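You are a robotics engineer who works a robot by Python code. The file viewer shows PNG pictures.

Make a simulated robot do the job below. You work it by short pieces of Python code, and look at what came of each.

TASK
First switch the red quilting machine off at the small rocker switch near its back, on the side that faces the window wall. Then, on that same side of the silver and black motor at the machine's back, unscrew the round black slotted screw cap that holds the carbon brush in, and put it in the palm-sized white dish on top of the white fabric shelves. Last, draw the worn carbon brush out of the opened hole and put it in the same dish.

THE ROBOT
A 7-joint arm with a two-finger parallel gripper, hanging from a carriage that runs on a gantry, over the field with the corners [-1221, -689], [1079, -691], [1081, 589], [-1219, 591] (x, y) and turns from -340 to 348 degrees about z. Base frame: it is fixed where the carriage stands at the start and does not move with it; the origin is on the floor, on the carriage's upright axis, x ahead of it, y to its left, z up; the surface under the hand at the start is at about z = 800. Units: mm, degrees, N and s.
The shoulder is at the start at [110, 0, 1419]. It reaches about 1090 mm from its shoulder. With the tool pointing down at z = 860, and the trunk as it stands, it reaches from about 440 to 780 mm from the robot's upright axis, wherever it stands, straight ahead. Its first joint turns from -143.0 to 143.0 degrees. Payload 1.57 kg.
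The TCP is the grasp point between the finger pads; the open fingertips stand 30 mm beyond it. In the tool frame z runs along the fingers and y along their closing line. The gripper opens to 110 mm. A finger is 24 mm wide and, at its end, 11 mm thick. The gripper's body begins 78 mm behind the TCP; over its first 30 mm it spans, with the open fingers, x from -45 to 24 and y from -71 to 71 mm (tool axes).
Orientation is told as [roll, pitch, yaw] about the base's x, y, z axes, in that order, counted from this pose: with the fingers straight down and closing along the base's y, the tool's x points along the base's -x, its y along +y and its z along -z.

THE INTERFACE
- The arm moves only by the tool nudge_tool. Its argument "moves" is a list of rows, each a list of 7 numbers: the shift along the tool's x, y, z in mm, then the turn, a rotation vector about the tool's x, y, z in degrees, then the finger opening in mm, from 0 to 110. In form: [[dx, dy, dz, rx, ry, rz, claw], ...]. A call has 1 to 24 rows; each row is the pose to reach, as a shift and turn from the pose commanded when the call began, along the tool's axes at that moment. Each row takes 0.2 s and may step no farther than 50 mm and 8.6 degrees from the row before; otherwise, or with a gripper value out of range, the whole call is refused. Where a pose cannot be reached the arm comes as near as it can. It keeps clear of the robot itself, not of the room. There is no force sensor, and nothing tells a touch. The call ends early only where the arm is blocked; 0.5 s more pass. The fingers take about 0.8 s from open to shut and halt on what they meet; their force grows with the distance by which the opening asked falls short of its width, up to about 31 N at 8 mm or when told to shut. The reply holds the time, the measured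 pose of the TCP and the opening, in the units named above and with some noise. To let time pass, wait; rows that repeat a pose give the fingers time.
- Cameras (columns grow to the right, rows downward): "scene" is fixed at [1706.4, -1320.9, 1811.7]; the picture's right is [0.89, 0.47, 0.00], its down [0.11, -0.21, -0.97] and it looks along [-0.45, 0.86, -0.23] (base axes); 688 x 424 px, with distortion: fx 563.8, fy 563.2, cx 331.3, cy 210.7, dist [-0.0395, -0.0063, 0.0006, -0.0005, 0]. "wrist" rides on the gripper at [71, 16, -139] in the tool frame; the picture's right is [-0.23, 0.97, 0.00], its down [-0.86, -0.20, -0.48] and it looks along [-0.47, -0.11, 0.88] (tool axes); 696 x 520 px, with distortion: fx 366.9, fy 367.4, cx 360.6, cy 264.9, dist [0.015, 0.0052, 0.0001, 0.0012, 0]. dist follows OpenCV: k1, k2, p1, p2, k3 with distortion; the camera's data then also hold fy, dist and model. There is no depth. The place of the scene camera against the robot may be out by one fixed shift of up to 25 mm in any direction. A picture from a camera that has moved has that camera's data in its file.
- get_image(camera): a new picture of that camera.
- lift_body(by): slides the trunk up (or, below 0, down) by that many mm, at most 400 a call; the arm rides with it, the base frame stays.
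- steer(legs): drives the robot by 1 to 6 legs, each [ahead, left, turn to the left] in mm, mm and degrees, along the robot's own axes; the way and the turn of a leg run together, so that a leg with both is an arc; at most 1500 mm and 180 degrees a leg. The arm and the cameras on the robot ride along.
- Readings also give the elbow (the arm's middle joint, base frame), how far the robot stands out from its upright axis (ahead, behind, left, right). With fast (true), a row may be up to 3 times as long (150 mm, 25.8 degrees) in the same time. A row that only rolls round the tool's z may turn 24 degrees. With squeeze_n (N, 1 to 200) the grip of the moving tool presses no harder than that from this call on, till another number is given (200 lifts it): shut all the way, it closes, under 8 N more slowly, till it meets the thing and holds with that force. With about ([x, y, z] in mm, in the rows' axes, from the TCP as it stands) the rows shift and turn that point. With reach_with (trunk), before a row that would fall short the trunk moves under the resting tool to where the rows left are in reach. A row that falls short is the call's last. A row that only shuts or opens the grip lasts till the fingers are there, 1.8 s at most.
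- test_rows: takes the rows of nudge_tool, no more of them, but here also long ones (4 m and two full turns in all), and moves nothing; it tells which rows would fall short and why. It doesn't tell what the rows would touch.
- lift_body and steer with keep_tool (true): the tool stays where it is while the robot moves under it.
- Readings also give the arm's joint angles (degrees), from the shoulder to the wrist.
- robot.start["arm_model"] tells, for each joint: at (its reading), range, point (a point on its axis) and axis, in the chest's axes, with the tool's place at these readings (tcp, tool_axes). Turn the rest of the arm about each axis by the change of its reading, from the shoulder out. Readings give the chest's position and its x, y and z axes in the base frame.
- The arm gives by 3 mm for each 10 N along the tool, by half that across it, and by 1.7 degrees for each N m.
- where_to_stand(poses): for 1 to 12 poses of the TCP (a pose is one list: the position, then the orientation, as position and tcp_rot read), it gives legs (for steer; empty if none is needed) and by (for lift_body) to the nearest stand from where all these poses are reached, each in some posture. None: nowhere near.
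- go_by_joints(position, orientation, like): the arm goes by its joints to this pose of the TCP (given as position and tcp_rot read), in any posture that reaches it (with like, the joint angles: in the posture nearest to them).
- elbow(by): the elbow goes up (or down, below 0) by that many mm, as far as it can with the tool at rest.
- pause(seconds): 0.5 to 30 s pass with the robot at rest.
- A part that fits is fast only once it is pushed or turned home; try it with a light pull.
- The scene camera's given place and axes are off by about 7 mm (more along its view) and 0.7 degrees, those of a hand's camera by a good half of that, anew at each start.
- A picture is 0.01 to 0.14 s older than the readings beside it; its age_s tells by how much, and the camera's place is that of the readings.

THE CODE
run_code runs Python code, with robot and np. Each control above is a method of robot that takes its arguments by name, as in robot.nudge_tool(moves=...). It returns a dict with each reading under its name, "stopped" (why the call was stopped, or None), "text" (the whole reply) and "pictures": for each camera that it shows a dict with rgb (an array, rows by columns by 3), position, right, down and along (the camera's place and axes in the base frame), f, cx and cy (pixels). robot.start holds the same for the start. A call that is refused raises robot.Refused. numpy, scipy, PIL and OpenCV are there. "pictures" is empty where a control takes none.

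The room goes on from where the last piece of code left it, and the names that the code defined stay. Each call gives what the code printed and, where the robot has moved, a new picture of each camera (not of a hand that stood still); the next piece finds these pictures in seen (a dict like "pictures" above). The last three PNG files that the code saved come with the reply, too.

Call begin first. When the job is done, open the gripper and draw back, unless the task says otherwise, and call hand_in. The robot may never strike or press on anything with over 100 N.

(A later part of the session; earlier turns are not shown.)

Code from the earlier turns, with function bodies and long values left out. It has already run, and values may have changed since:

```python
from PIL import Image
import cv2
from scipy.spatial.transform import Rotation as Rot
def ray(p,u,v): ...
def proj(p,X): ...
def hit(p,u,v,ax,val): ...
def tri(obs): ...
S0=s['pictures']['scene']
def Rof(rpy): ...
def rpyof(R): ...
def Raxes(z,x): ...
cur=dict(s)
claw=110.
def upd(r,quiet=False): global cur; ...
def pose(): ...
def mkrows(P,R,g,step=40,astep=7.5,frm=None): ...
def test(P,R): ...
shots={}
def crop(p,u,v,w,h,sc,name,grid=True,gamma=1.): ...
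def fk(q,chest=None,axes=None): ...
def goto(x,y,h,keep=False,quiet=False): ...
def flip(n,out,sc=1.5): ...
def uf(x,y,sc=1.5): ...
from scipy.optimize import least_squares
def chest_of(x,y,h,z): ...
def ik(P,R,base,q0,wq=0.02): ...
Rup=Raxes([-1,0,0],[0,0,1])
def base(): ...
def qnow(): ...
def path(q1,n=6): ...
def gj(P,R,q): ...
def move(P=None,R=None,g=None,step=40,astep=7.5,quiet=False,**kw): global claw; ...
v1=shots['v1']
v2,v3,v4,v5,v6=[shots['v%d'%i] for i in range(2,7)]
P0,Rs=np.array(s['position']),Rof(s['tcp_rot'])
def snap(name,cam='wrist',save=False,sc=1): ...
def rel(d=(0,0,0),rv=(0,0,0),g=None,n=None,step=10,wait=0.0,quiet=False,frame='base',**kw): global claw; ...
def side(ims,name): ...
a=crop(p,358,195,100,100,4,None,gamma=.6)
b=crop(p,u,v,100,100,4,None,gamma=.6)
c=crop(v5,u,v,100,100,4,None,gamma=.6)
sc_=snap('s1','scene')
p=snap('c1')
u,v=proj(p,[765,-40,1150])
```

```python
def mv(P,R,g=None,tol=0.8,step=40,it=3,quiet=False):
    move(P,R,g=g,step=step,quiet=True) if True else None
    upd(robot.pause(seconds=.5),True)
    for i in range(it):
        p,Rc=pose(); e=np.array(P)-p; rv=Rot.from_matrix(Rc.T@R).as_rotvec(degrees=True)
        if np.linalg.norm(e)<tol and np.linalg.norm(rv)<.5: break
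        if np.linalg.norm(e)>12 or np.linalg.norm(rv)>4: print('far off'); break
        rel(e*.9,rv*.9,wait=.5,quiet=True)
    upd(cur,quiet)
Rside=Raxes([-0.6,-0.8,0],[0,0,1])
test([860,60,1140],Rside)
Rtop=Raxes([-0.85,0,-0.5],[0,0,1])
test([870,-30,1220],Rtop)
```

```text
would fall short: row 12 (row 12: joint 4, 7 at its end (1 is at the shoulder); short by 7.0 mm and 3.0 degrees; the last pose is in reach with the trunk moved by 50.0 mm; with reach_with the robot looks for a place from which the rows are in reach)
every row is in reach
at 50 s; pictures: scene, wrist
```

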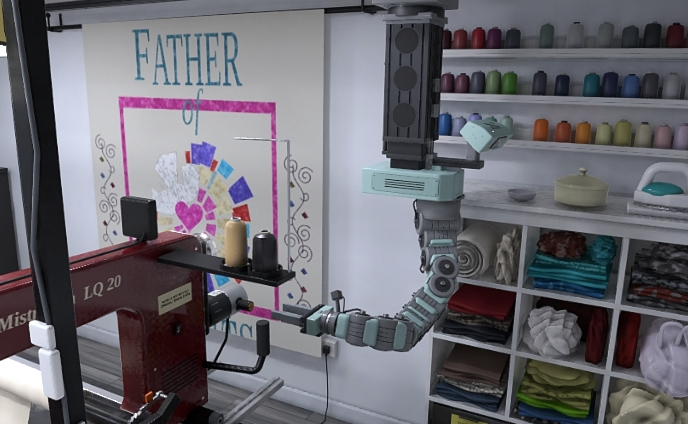

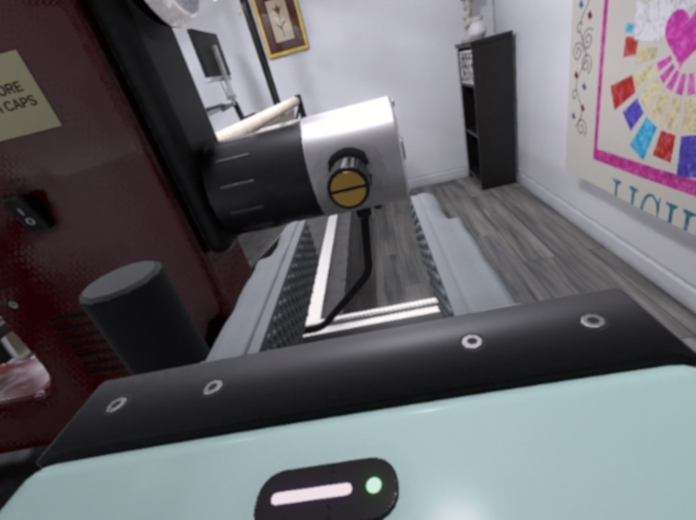

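```python
Rside=Raxes([-0.75,-0.66,0],[0,0,1])
mv([845,30,1130],Rside,g=70,it=0)
p=snap('c2'); u,v=proj(p,[755,-40,1150]); crop(p,u,v,140,140,6,'a',gamma=.7)
mv([850,-25,1195],Raxes([-0.88,0,-0.47],[0,0,1]),it=0)
p=snap('c3'); u,v=proj(p,[755,-40,1150]); crop(p,u,v,140,140,6,'b',gamma=.7)
```

```text
t 52.3 pos [843.9, 30.7, 1128.2] rot [24.7, 89.9, 65.8] gap 70.5 q [102.2, 2.4, 15.9, 34.1, -27.7, -24.9, -136.3] base [1047.1, 548.0, -0.2] chestz 1332.7 elbow [1031.1, 374.5, 986.9]  
t 54.6 pos [848.7, -24.5, 1196.1] rot [0.4, 61.9, 0.7] gap 70.5 q [66.2, 20.9, 21.9, 17.5, -44.4, -37.3, -131.9] base [1047.1, 548.0, -0.2] chestz 1332.7 elbow [1142.0, 140.0, 1186.6]
at 55 s; pictures: scene, wrist, a.png, b.png
```

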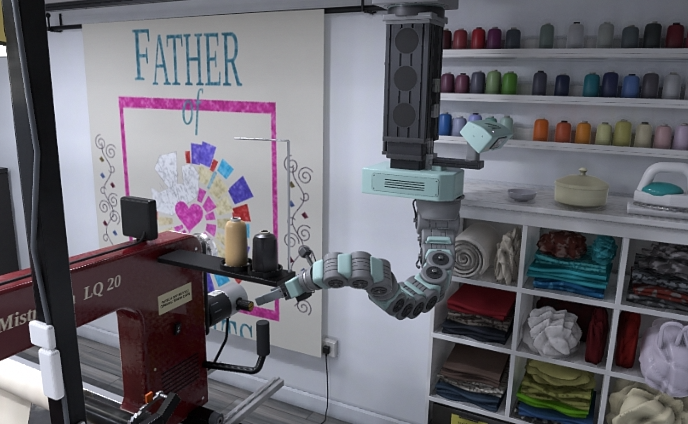

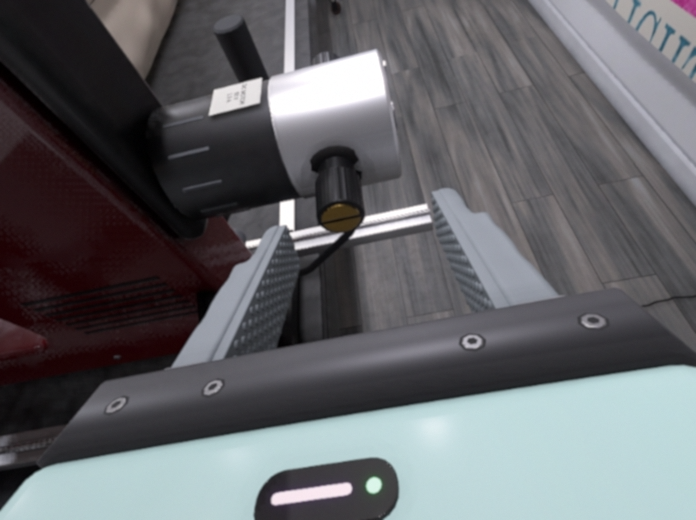

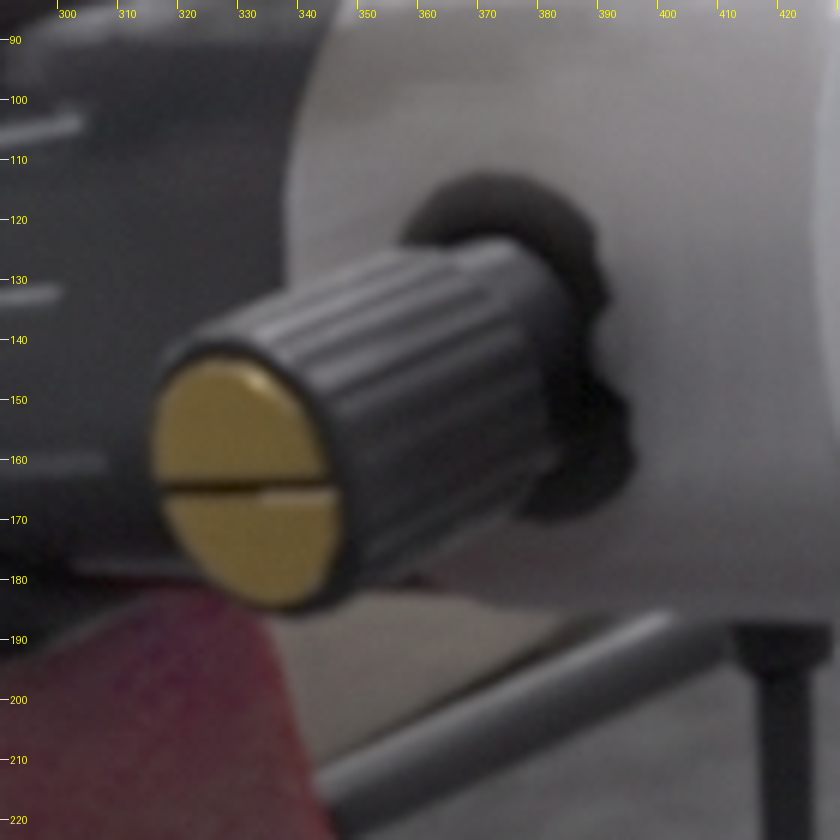

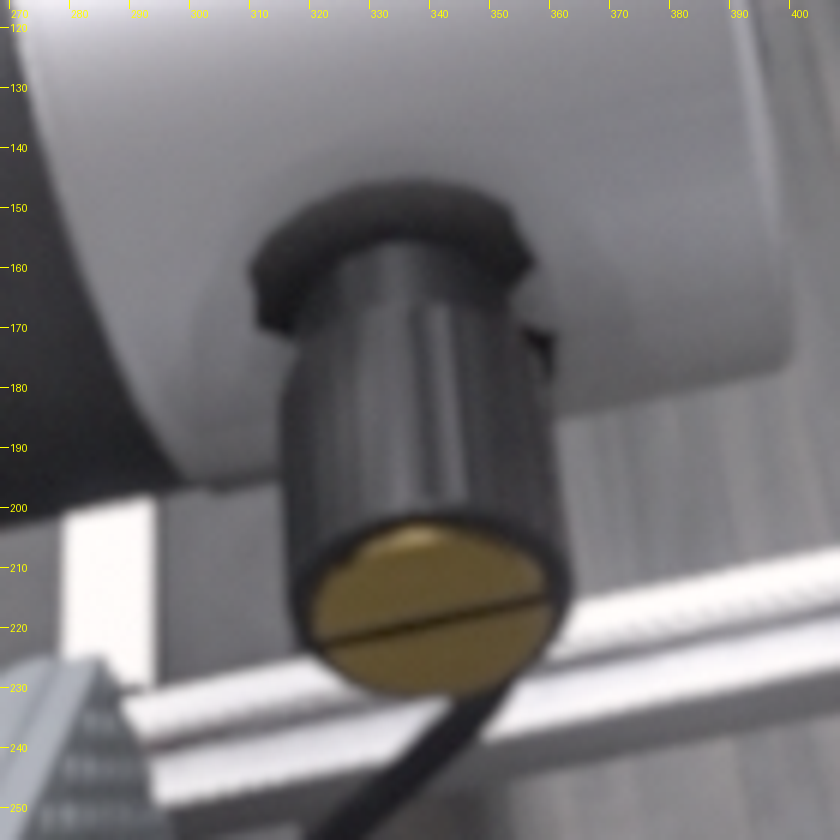

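```python
c1,c2,c3=shots['c1'],shots['c2'],shots['c3']
F,res=tri([(c1,347.8,188.8),(c2,331.5,164.3),(c3,340.5,219)]);print(F,res)
print(tri([(c1,330,193),(c2,317,164.7),(c3,321,223)]),tri([(c1,365.7,184.7),(c2,346,164.2),(c3,360,215)]))
print('handle',tri([(c1,121,282),(v1,356,106),(v2,543,62)]))
from PIL import ImageDraw
def overlay(p,cen,w,sc,curves,gamma=.7):
    u,v=proj(p,cen); im=crop(p,u,v,w,w,sc,None,gamma=gamma); u0=int(round(u-w/2));v0=int(round(v-w/2))
    d=ImageDraw.Draw(im)
    for X,col in curves:
        uv=np.atleast_2d(proj(p,X))
        for a,b in uv:
            x,y=(a-u0+.5)*sc,(b-v0+.5)*sc; d.ellipse([x-1,y-1,x+1,y+1],fill=col)
    return im
def circ(c,r,ax=(1,0,0),n=48):
    ax=np.array(ax,float);ax/=np.linalg.norm(ax);a=np.cross(ax,[0,.6,.8]);a/=np.linalg.norm(a);b=np.cross(ax,a)
    t=np.linspace(0,2*np.pi,n,endpoint=False)[:,None]; return np.array(c)+r*(np.cos(t)*a+np.sin(t)*b)
cv=[(circ(F-[2,0,0],14),'red'),(circ(F-[32,0,0],14),'lime')]
side([overlay(p,F-[15,0,0],100,5,cv) for p in (c1,c2,c3)],'a')
```

```text
[ 783.62  -40.58 1151.23] [0.33 1.65 1.36]
(array([ 784.02,  -53.61, 1151.4 ]), array([0.5 , 1.44, 1.02])) (array([ 783.7 ,  -27.68, 1151.18]), array([0.23, 1.62, 1.47]))
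handle (array([ 894.66, -141.19, 1164.97]), array([1.05, 1.51, 0.89]))
at 55 s; pictures: a.png
```

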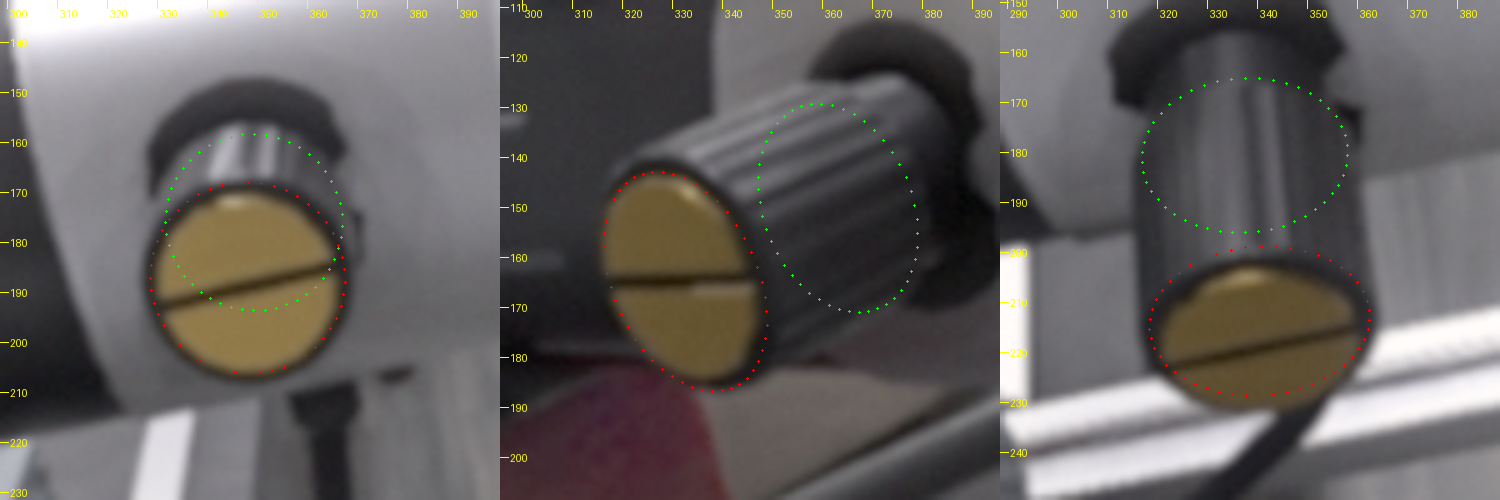

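```python
w0=shots['w0']
def camR(p): return np.stack([p['right'],p['down'],p['along']],1)
# tool-frame camera
Ts=[]
TC=dict(w0); TC.update(position=Rs.T@(w0['position']-P0),right=Rs.T@w0['right'],down=Rs.T@w0['down'],along=Rs.T@w0['along'])
print({k:TC[k] for k in ('position','right','down','along')})
for uv in [(38,463),(97,383),(620,289),(690,360),(10,490),(694,368)]:
    print(uv,hit(TC,*uv,0,24),hit(TC,*uv,2,-78))
mv([900,-25,1151],Raxes([-1,0,0],[0,1,1]),g=50,it=0)
a=crop(snap('s2','scene'),320,320,130,80,6,None,gamma=.8)
mv([900,-25,1151],Raxes([-1,0,0],[0,1,0]),g=50,it=0)
b=crop(snap('s3','scene'),320,320,130,80,6,None,gamma=.8)
side([a,b],'a')
```

```text
{'position': array([  70.35,   16.48, -140.02]), 'right': array([-0.23,  0.97,  0.  ]), 'down': array([-0.86, -0.2 , -0.48]), 'along': array([-0.46, -0.11,  0.88])}
(38, 463) [ 24.   -51.12 -99.85] [ -1.22 -87.9  -78.  ]
(97, 383) [ 24.   -53.04 -81.59] [ 21.16 -57.3  -78.  ]
(620, 289) [ 24.    54.83 -81.98] [ 20.82  57.46 -78.  ]
(690, 360) [  24.     53.32 -100.1 ] [ -1.66  73.72 -78.  ]
(10, 490) [  24.    -52.27 -104.11] [  -9.71 -102.27  -78.  ]
(694, 368) [  24.     52.78 -101.53] [ -4.33  74.96 -78.  ]
t 57.1 pos [901.9, -26.9, 1150.5] rot [-89.9, 44.8, -90.2] gap 50.3 q [59.1, 15.2, 19.0, 15.4, -67.0, -33.9, -66.9] base [1047.1, 548.0, -0.2] chestz 1332.8 elbow [1191.3, 176.0, 1069.9]  
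t 59.2 pos [898.9, -23.8, 1151.1] rot [-89.9, 0.0, -90.2] gap 50.3 q [63.0, 15.1, 16.5, 16.3, -70.2, -33.8, -23.9] base [1047.1, 548.0, -0.2] chestz 1332.8 elbow [1188.1, 174.7, 1065.7]
at 59 s; pictures: scene, wrist, a.png
```

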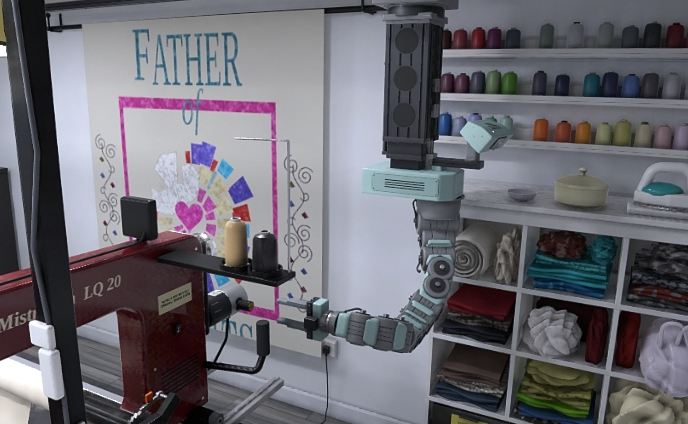

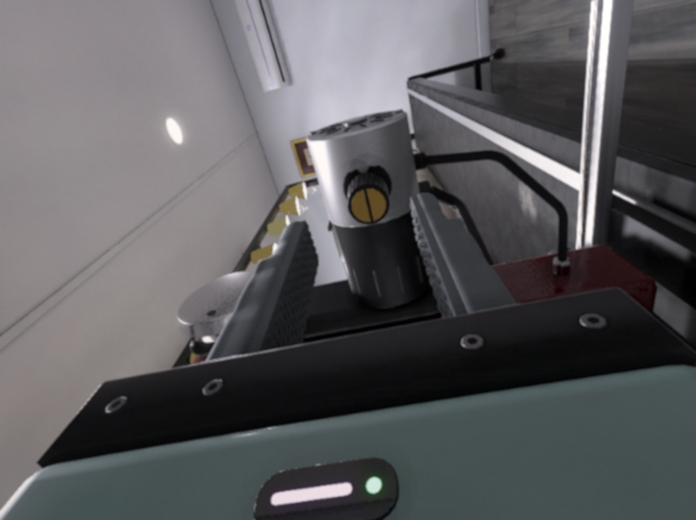

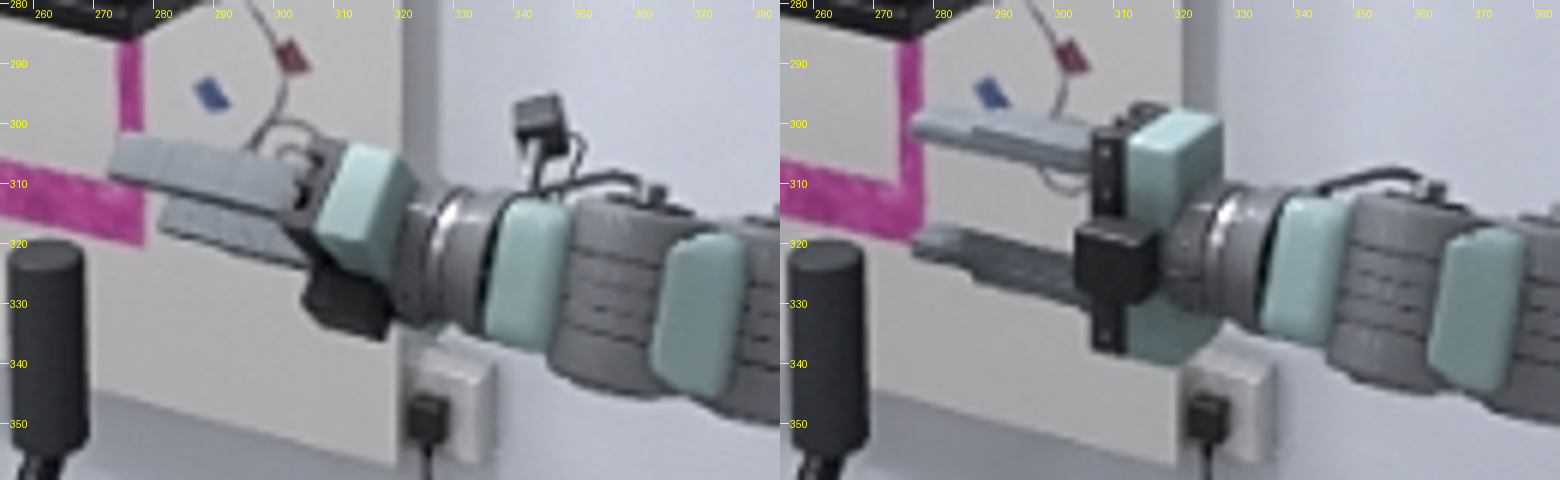

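```python
def Rroll(a):  # camera direction: 0 = up, 90 = +Y, 180 = down
    a=np.radians(a); return Raxes([-1,0,0],[0,np.sin(a),np.cos(a)])
def snap(name,cam='wrist',save=False,sc=1):
    p=robot.get_image(camera=cam)['pictures'][cam]; shots[name]=p; p['tcp']=pose(); p['gap']=cur['finger_gap']
    if save:
        im=Image.fromarray(p['rgb'])
        if sc!=1: im=im.resize((int(im.width*sc),int(im.height*sc)),Image.LANCZOS)
        im.save(name+'.png')
    return p
def brass(p,near=None):
    a=cv2.GaussianBlur(p['rgb'].astype(np.float32),(0,0),0.8)
    y=(a[...,0]-a[...,2])/(a[...,0]+a[...,2]+20); g=(a[...,1]-a[...,2])/(a[...,1]+a[...,2]+20)
    m=((y>0.17)&(g>0.12)).astype(np.uint8)
    u,v=near if near is not None else proj(p,F)
    mm=np.zeros_like(m); cv2.circle(mm,(int(u),int(v)),45,1,-1); m*=mm
    m=cv2.morphologyEx(m,cv2.MORPH_OPEN,np.ones((3,3),np.uint8))
    pts=np.argwhere(m)[:,::-1].astype(np.int32)
    hull=cv2.convexHull(pts); h=np.zeros_like(m); cv2.fillConvexPoly(h,hull,1)
    c=max(cv2.findContours(h,cv2.RETR_EXTERNAL,cv2.CHAIN_APPROX_NONE)[0],key=len)
    return cv2.fitEllipse(c)
ims=[]
for a in (90,180,0):
    mv([835,F[1],F[2]],Rroll(a),g=50)
    p=snap('r%d'%a); P,R=pose()
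    e=brass(p); print(a,np.array(e[0]),np.array(e[1]),'pred',proj(p,F),'cam in tool',R.T@(p['position']-P), Rot.from_matrix(camR(TC).T@R.T@camR(p)).as_rotvec(degrees=True))
    ims.append(crop(p,357,210,130,130,4,None,gamma=.7))
side(ims,'a')
```

```text
t 63.5 pos [836.8, -41.1, 1151.8] rot [-89.8, 0.0, -89.9] gap 50.3 q [65.6, 16.7, 18.9, 14.0, -66.0, -30.8, -20.8] base [1047.1, 548.0, -0.2] chestz 1322.3 elbow [1147.9, 159.4, 1075.6]  
90 [364.63 213.23] [45.21 47.86] pred [360.49 214.13] cam in tool [  70.96   17.18 -138.16] [-0.1  -0.11  0.05]
t 70.1 pos [835.3, -41.1, 1151.2] rot [132.9, -89.9, 47.1] gap 50.3 q [73.3, 16.8, 13.2, 15.2, -73.2, -30.8, 67.1] base [1047.1, 548.0, -0.2] chestz 1322.3 elbow [1149.8, 160.0, 1064.8]  
180 [362.04 211.71] [42.6  44.71] pred [360.77 213.75] cam in tool [  70.45   16.61 -140.08] [-0.15 -0.24  0.07]
!! off by 2.0 mm 72.5 deg []
far off
t 74.0 pos [835.1, -39.5, 1149.6] rot [90.0, 17.4, 90.2] gap 50.3 q [78.4, 16.7, 9.3, 15.8, -77.9, -30.7, 173.1] base [1047.1, 548.0, -0.2] chestz 1322.3 elbow [1151.3, 155.1, 1062.3]  
0 [361.09 211.78] [44.81 48.72] pred [363.34 214.99] cam in tool [  72.88   16.25 -139.98] [-0.15  0.01  0.12]
at 74 s; pictures: scene, wrist, a.png
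```

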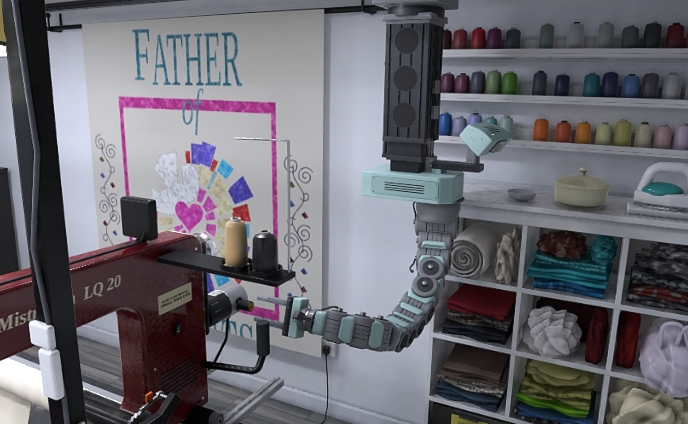

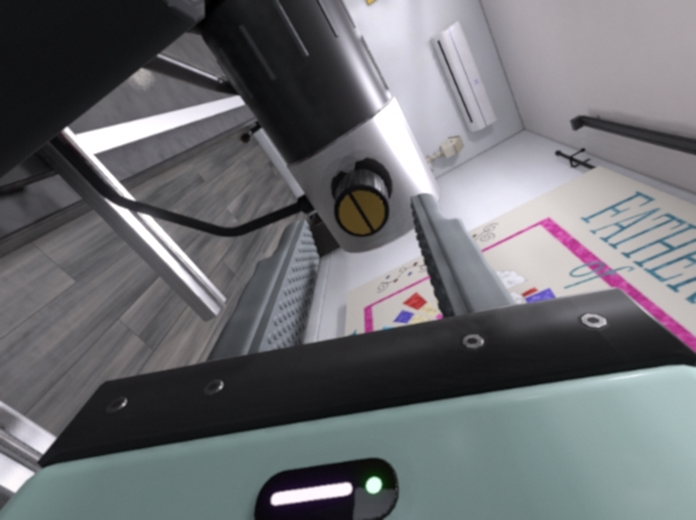

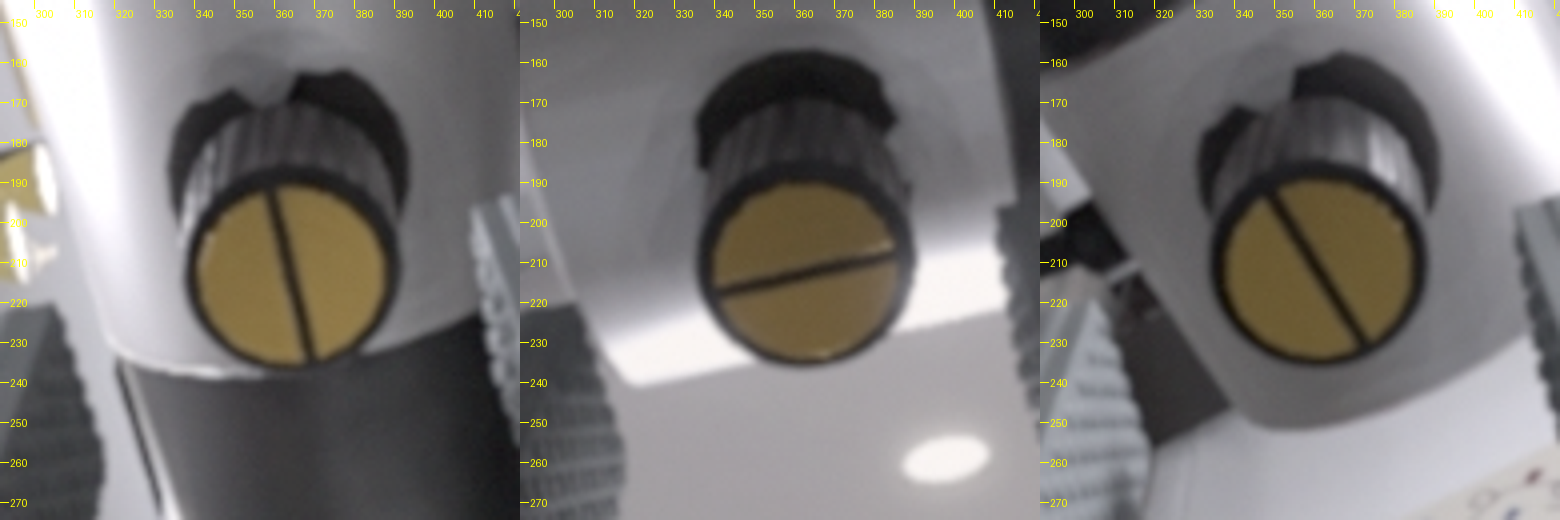

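```python
def rollnow():
    x=pose()[1][:,0]; return np.degrees(np.arctan2(x[1],x[2]))%360
def roll(deg,per=15,dz=0,g=None,wait=.5,quiet=False,**kw):
    n=int(np.ceil(abs(deg)/per)); return rel([0,0,dz],[0,0,deg],n=n,frame='tool',wait=wait,g=g,quiet=quiet,**kw)
print(rollnow())
roll(180-rollnow()); print(rollnow())
obs=[]
for n in ('r90','r180','r0'):
    p=shots[n]; obs.append((p,*brass(p)[0]))
for n in ('c1','c2','c3'):
    p=shots[n]; obs.append((p,*brass(p)[0]))
def corr(p,rv,dp):
    C=camR(p); Cn=C@Rot.from_rotvec(rv,degrees=True).as_matrix()
    q=dict(p); q.update(position=np.array(p['position'])+C@dp,right=Cn[:,0],down=Cn[:,1],along=Cn[:,2]); return q
def f(x):
    return np.r_[np.concatenate([proj(corr(p,x[3:6],x[6:9]),x[:3])-[u,v] for p,u,v in obs]),x[3:6]/.4,x[6:9]/3]
r=least_squares(f,np.r_[F,np.zeros(6)]); print(r.x,r.fun)
```

```text
287.40009960875983
t 76.6 pos [834.4, -39.9, 1151.7] rot [61.3, -89.8, 118.8] gap 50.3 q [56.2, 17.0, 25.4, 12.0, -59.3, -30.1, 71.7] base [1047.1, 548.0, -0.2] chestz 1313.5 elbow [1156.0, 163.9, 1085.0]  
180.1752615012161
[ 782.75  -41.49 1150.38   -0.07   -0.07   -0.2    -0.14    0.03    2.71] [-1.39  0.32  0.87 -1.54  0.97  0.83 -0.2  -0.46 -0.68  2.02  0.32 -1.18 -0.19 -0.17 -0.49 -0.05  0.01  0.9 ]
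at 77 s; pictures: scene, wrist
```

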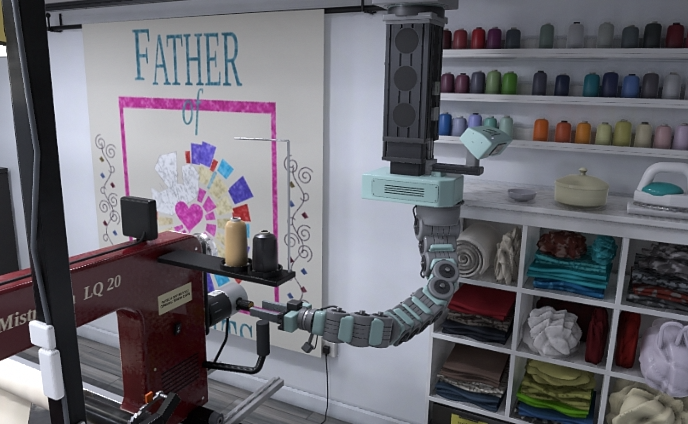

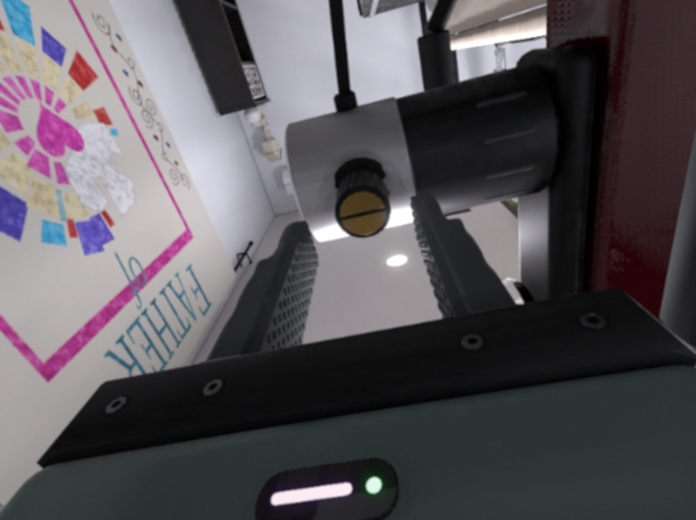

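```python
F=r.x[:3].copy(); CAL=r.x[3:].copy()
mv([788,F[1],F[2]],Rroll(180),g=46,step=15)
p=snap('g0'); print(brass(p),proj(corr(p,CAL[:3],CAL[3:]),F))
crop(p,357,240,180,180,5,'a',gamma=.6)
```

```text
t 81.8 pos [789.9, -41.2, 1151.1] rot [135.6, -89.8, 44.4] gap 45.8 q [58.6, 18.3, 26.1, 10.2, -60.0, -27.7, 74.7] base [1047.1, 548.0, -0.2] chestz 1313.5 elbow [1135.7, 158.8, 1094.2]  
((358.3022155761719, 250.30430603027344), (52.69258117675781, 53.4778938293457), 98.35090637207031) [360.1  252.25]
at 82 s; pictures: scene, wrist, a.png
```

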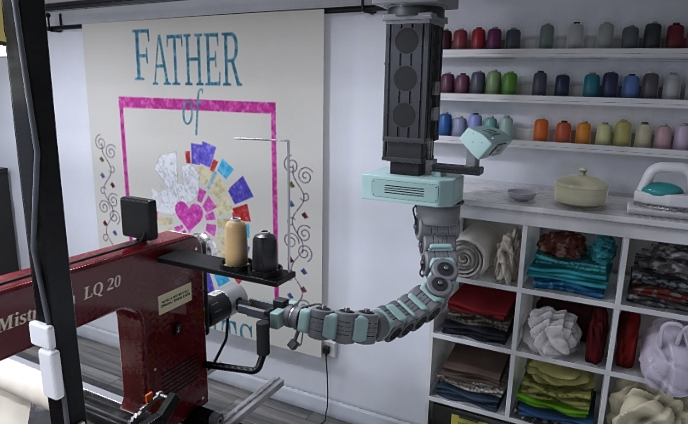

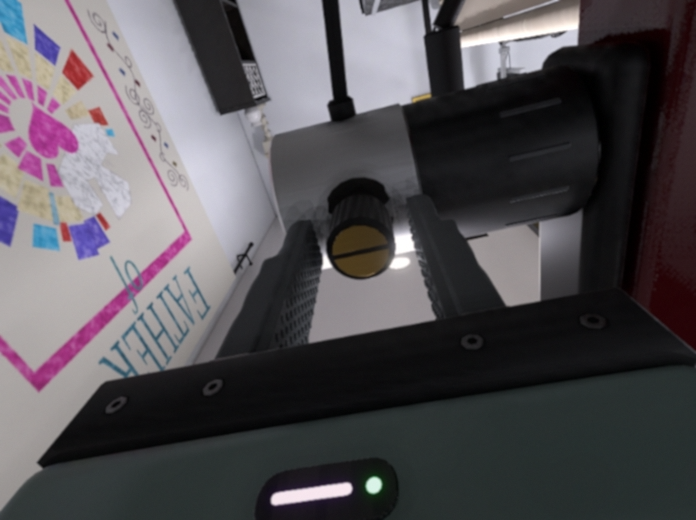

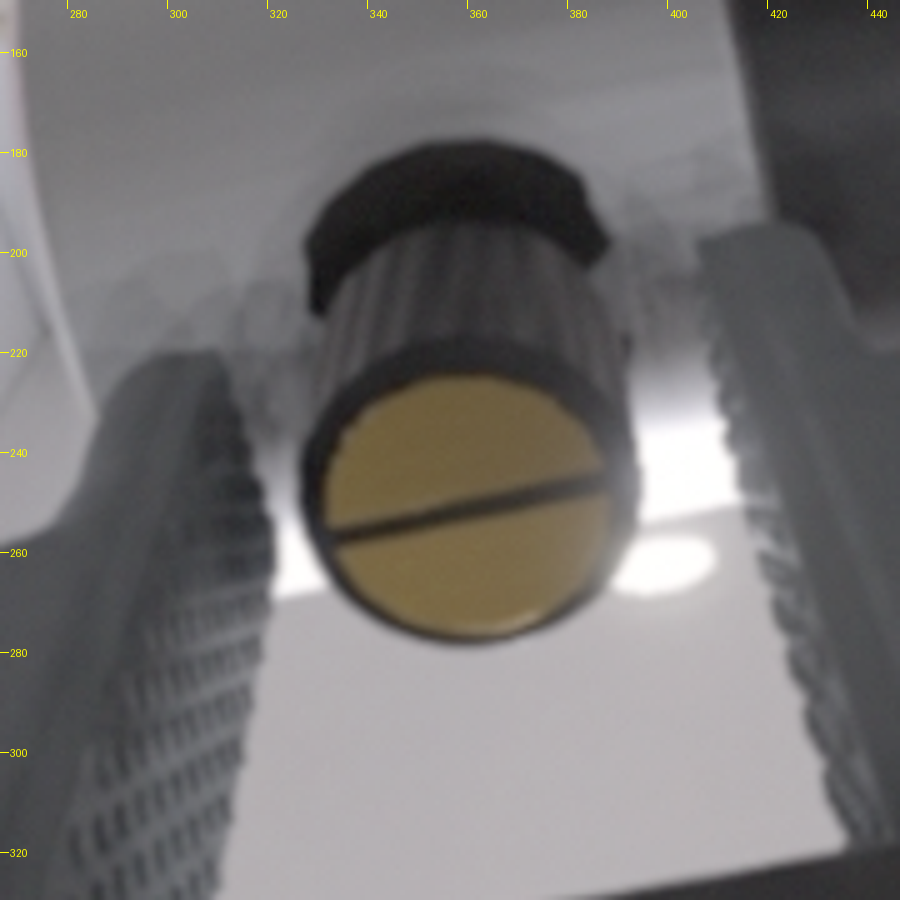

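```python
rel(g=0,n=1,wait=.7)
p=snap('g1'); a=crop(p,357,240,160,160,4,None,gamma=.6)
roll(-45,per=7.5,dz=-0.2)
p=snap('g2'); b=crop(p,357,240,160,160,4,None,gamma=.6)
side([a,b],'a')
```

```text
t 83.4 pos [789.7, -41.6, 1151.0] rot [143.0, -90.0, 36.7] gap 30.0 q [58.6, 18.3, 26.1, 10.2, -60.0, -27.7, 74.7] base [1047.1, 548.0, -0.2] chestz 1313.5 elbow [1135.7, 158.8, 1094.2]  
t 85.5 pos [786.5, -42.5, 1150.3] rot [-90.2, -44.8, -89.8] gap 30.0 q [46.7, 22.2, 32.1, 3.7, -67.8, -24.1, 40.9] base [1047.1, 548.0, -0.2] chestz 1313.5 elbow [1159.5, 150.8, 1136.3]
at 85 s; pictures: scene, wrist, a.png
```

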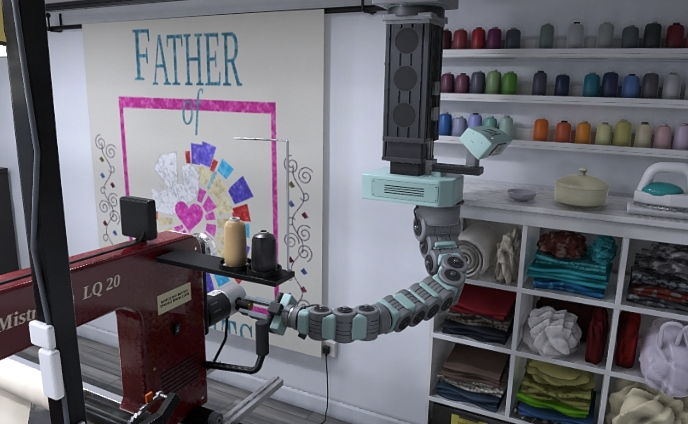

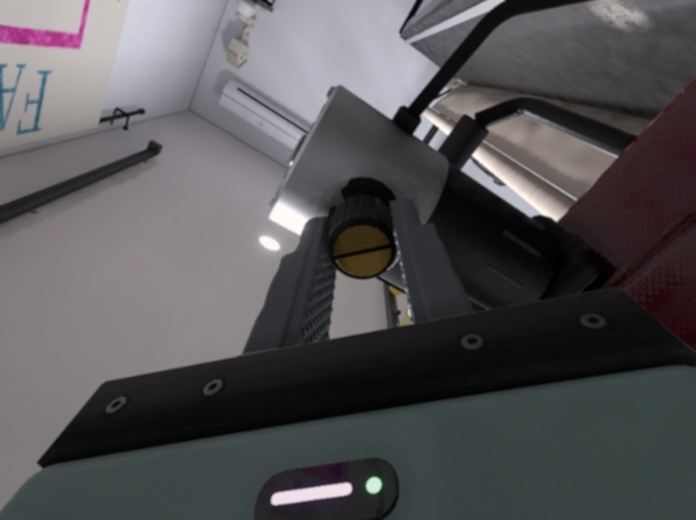

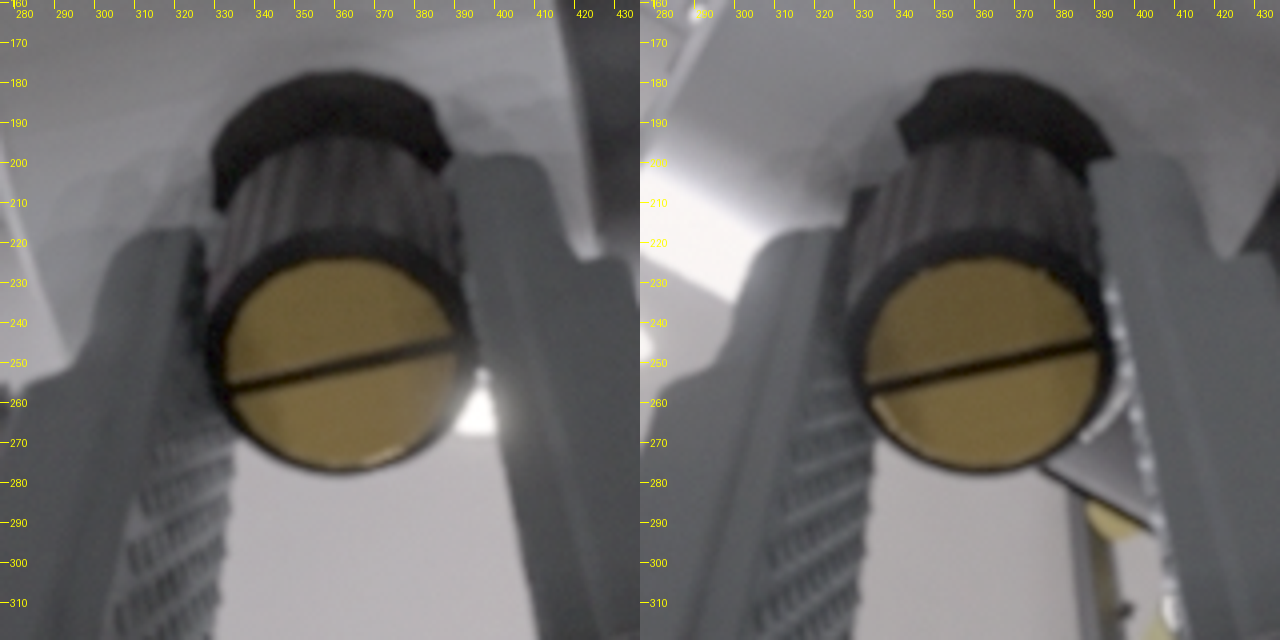

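```python
def camtcp(p):
    R=camR(p)@camR(TC).T; return np.array(p['position'])-R@TC['position']
for n in ('r90','r180','r0','g0','g1','g2'): print(n,camtcp(shots[n]),shots[n]['tcp'][0])
def shift(a,b,box):
    x0,y0,x1,y1=box
    A=cv2.cvtColor(a['rgb'],cv2.COLOR_RGB2GRAY)[y0:y1,x0:x1].astype(np.float32);B=cv2.cvtColor(b['rgb'],cv2.COLOR_RGB2GRAY)[y0:y1,x0:x1].astype(np.float32)
    M=np.eye(2,3,dtype=np.float32)
    cc,M=cv2.findTransformECC(A,B,M,cv2.MOTION_TRANSLATION); return round(cc,3),M[:,2]
def machine_moved():
    p=snap('sc','scene'); print('machine shift px',shift(S0,p,(80,270,125,305)),shift(S0,p,(155,280,196,318)))
machine_moved()
```

```text
r90 [ 835.07  -40.66 1151.44] [ 836.8  -41.1 1151.8]
r180 [ 835.56  -40.52 1151.32] [ 835.3  -41.1 1151.2]
r0 [ 835.26  -41.64 1149.98] [ 835.1  -39.5 1149.6]
g0 [ 788.17  -42.04 1149.84] [ 789.9  -41.2 1151.1]
g1 [ 788.23  -41.43 1149.77] [ 789.7  -41.6 1151. ]
g2 [ 786.58  -41.34 1150.18] [ 786.5  -42.5 1150.3]
machine shift px (0.99, array([-0.83, -0.24], dtype=float32)) (0.995, array([-0.82, -0.18], dtype=float32))
at 85 s; pictures: none, as the robot has not moved
```

```python
for n in ('s1','s2','s3','sc'):
    p=shots[n]; print(n,shift(S0,p,(80,270,125,305)),shift(S0,p,(155,280,196,318)),'bg',shift(S0,p,(130,25,250,100)))
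```

```text
s1 (0.96, array([-0.07, -0.01], dtype=float32)) (0.999, array([-0.09, -0.03], dtype=float32)) bg (0.998, array([-0.01, -0.01], dtype=float32))
s2 (0.999, array([-0.09, -0.02], dtype=float32)) (0.998, array([-0.06,  0.03], dtype=float32)) bg (0.998, array([-0.  , -0.01], dtype=float32))
s3 (0.998, array([-0.09, -0.02], dtype=float32)) (0.997, array([-0.08,  0.07], dtype=float32)) bg (0.998, array([-0.01, -0.01], dtype=float32))
sc (0.99, array([-0.83, -0.24], dtype=float32)) (0.995, array([-0.82, -0.18], dtype=float32)) bg (0.998, array([-0.  , -0.01], dtype=float32))
at 85 s; pictures: none, as the robot has not moved
```

```python
ims=[]
for i in range(3):
    roll(-45,per=9,dz=-0.7)
    p=snap('g%d'%(3+i)); print(camtcp(p),brass(p,(360,250))[0]); ims.append(crop(p,357,230,130,130,4,None,gamma=.6)); machine_moved()
side(ims,'a')
```

```text
t 87.3 pos [788.2, -41.1, 1149.4] rot [-90.0, 0.2, -90.1] gap 30.0 q [44.6, 27.0, 33.4, -1.3, -85.4, -22.5, 9.2] base [1047.1, 548.0, -0.2] chestz 1319.1 elbow [1177.1, 138.8, 1180.0]  
[ 787.77  -41.46 1149.69] (362.02337646484375, 249.9668731689453)
machine shift px (0.975, array([-0.43, -0.11], dtype=float32)) (0.99, array([-0.42, -0.06], dtype=float32))
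t 89.2 pos [789.2, -40.3, 1149.6] rot [-89.9, 45.3, -90.1] gap 30.0 q [46.8, 32.6, 33.8, -5.9, -105.7, -23.2, -23.3] base [1047.1, 548.0, -0.2] chestz 1313.6 elbow [1170.3, 134.2, 1221.2]  
[ 788.96  -40.01 1150.48] (361.9689636230469, 249.99510192871094)
machine shift px (0.999, array([0.  , 0.01], dtype=float32)) (0.996, array([0.01, 0.  ], dtype=float32))
t 91.0 pos [789.5, -40.6, 1149.6] rot [78.7, 89.5, 78.6] gap 30.0 q [52.5, 37.0, 33.0, -10.6, -120.5, -25.7, -58.3] base [1047.1, 548.0, -0.2] chestz 1313.6 elbow [1150.8, 127.1, 1255.0]  
[ 789.23  -40.4  1150.8 ] (361.9992370605469, 249.9228973388672)
machine shift px (1.0, array([-0.01, -0.  ], dtype=float32)) (0.997, array([0.  , 0.01], dtype=float32))
at 91 s; pictures: scene, wrist, a.png
```

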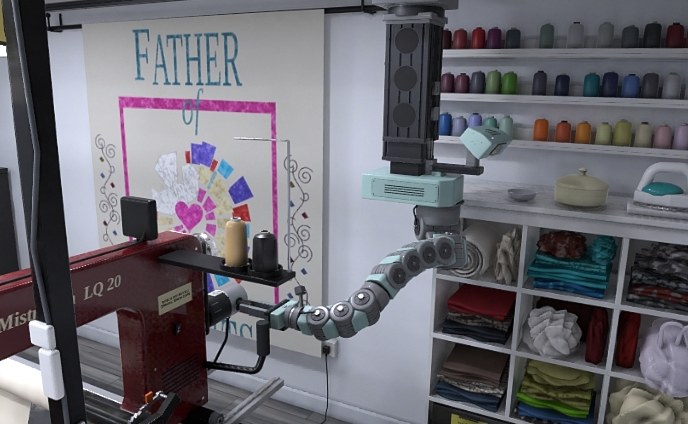

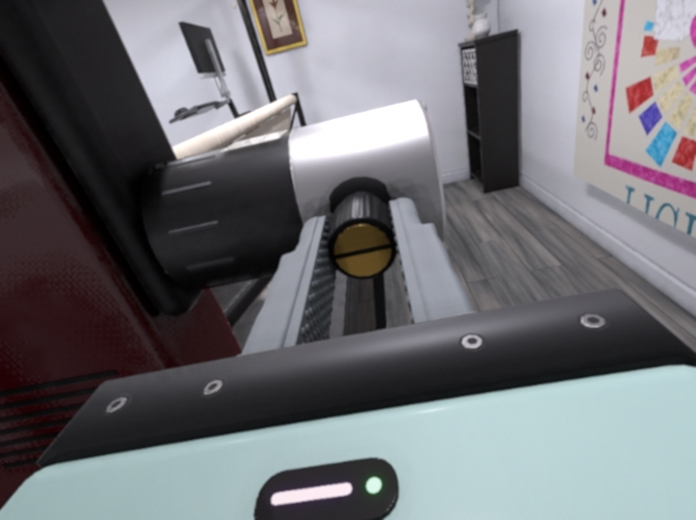

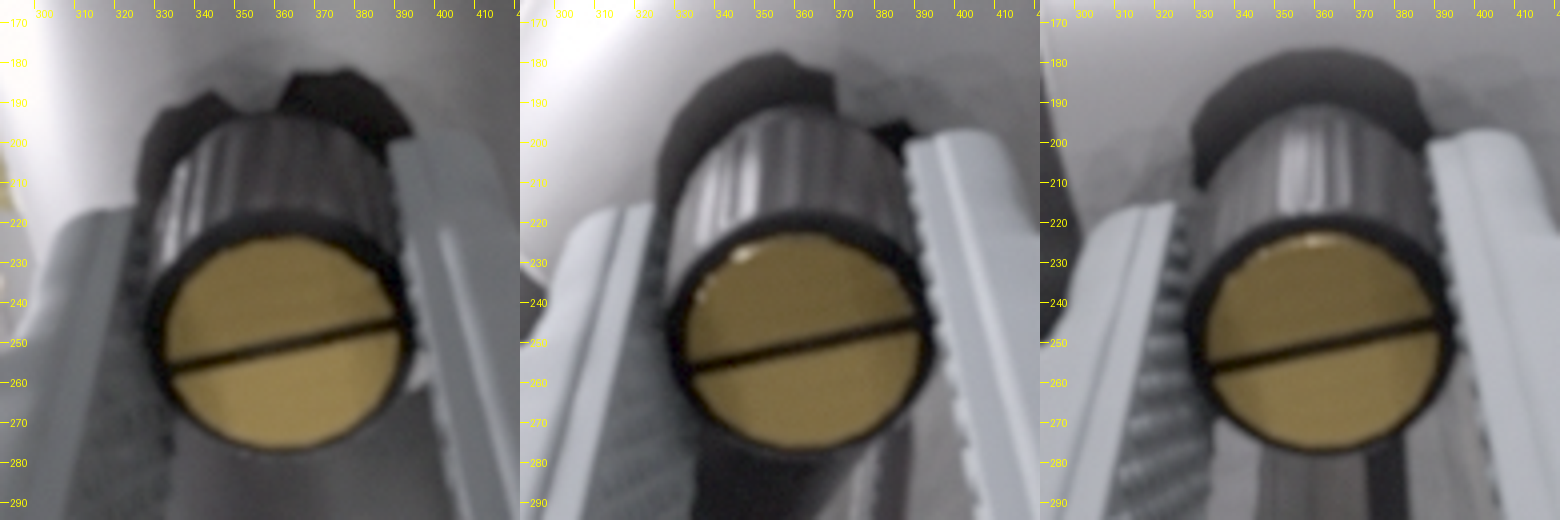

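```python
a=crop(shots['g5'],357,215,100,100,6,None,gamma=.6)
rel([0,0,-3],frame='tool',step=1.5,wait=.5)
p=snap('g6'); print(camtcp(p),brass(p,(360,250))[0]); machine_moved()
print('motor vs hand',shift(shots['g5'],p,(280,90,450,175)))
side([a,crop(p,357,215,100,100,6,None,gamma=.6)],'a')
```

```text
t 92.1 pos [789.5, -40.6, 1149.6] rot [72.4, 89.5, 72.3] gap 30.0 q [50.1, 35.7, 33.6, -9.1, -116.5, -24.8, -60.9] base [1047.1, 548.0, -0.2] chestz 1314.5 elbow [1158.2, 128.5, 1246.3]  
[ 789.32  -40.84 1149.68] (361.9800109863281, 249.98800659179688)
machine shift px (0.999, array([-0.01,  0.01], dtype=float32)) (0.997, array([0.02, 0.01], dtype=float32))
motor vs hand (0.978, array([-0.  ,  0.07], dtype=float32))
at 92 s; pictures: scene, wrist, a.png
```

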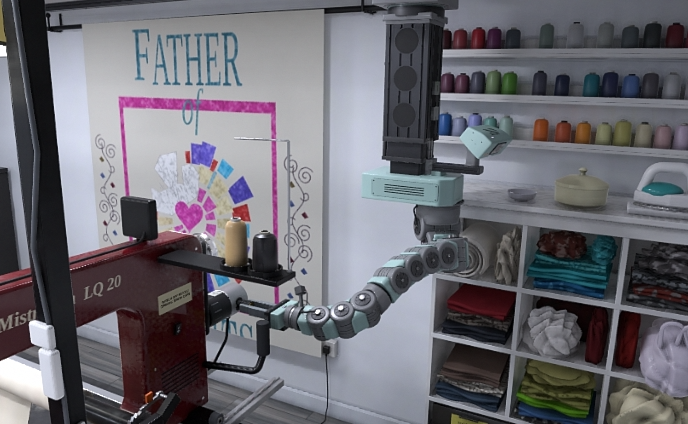

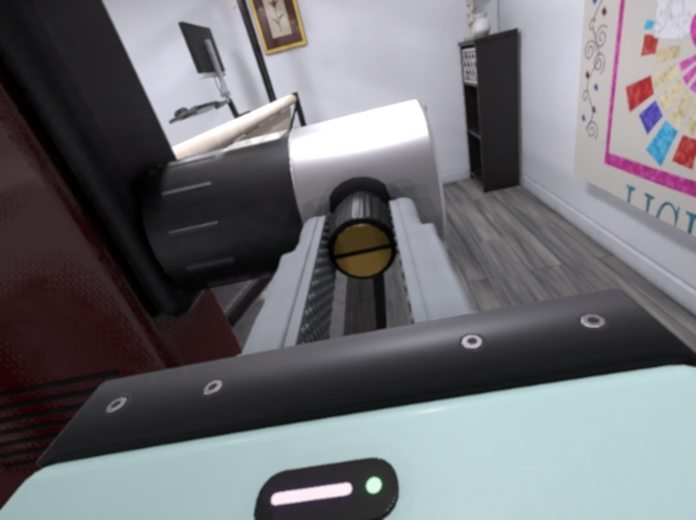

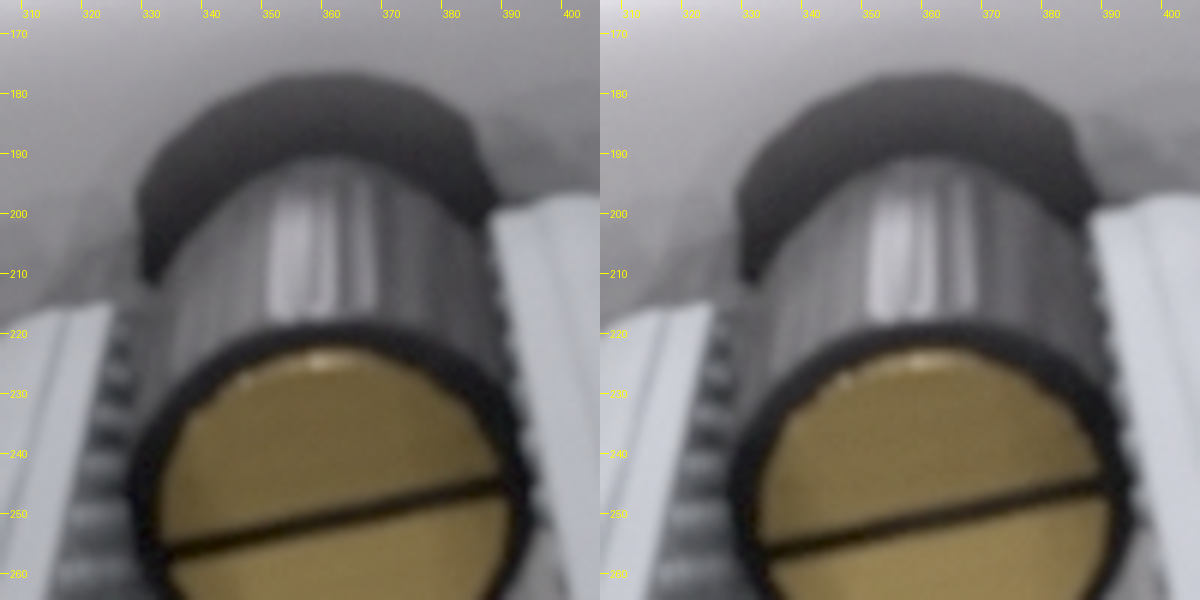

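```python
rel([0,0,3],frame='tool',step=3,quiet=True)
rel(g=48,n=1,wait=.5)
p=snap('g7'); print(camtcp(p),brass(p,(360,250))[0]); a=crop(p,357,230,130,130,4,None,gamma=.6)
roll(180,per=15)
p=snap('g8'); print(rollnow(),camtcp(p),brass(p,(360,250))[0]); machine_moved()
side([a,crop(p,357,230,130,130,4,None,gamma=.6)],'a')
```

```text
t 93.9 pos [790.4, -42.0, 1150.6] rot [140.1, 89.7, 140.2] gap 47.9 q [49.2, 34.8, 33.6, -8.3, -114.0, -24.3, -62.4] base [1047.1, 548.0, -0.2] chestz 1316.0 elbow [1161.4, 129.4, 1237.7]  
[ 789.74  -41.81 1153.08] (365.1009521484375, 252.1728515625)
t 97.4 pos [789.7, -41.9, 1151.0] rot [-158.3, -89.9, -21.9] gap 47.9 q [67.6, 17.6, 20.5, 12.7, -64.1, -28.8, 70.7] base [1047.1, 548.0, -0.2] chestz 1316.1 elbow [1122.9, 153.9, 1079.6]  
179.9627011891384 [ 788.71  -42.79 1150.17] (358.13519287109375, 250.47177124023438)
machine shift px (0.999, array([-0.01,  0.01], dtype=float32)) (0.997, array([0.01, 0.01], dtype=float32))
at 97 s; pictures: scene, wrist, a.png
```

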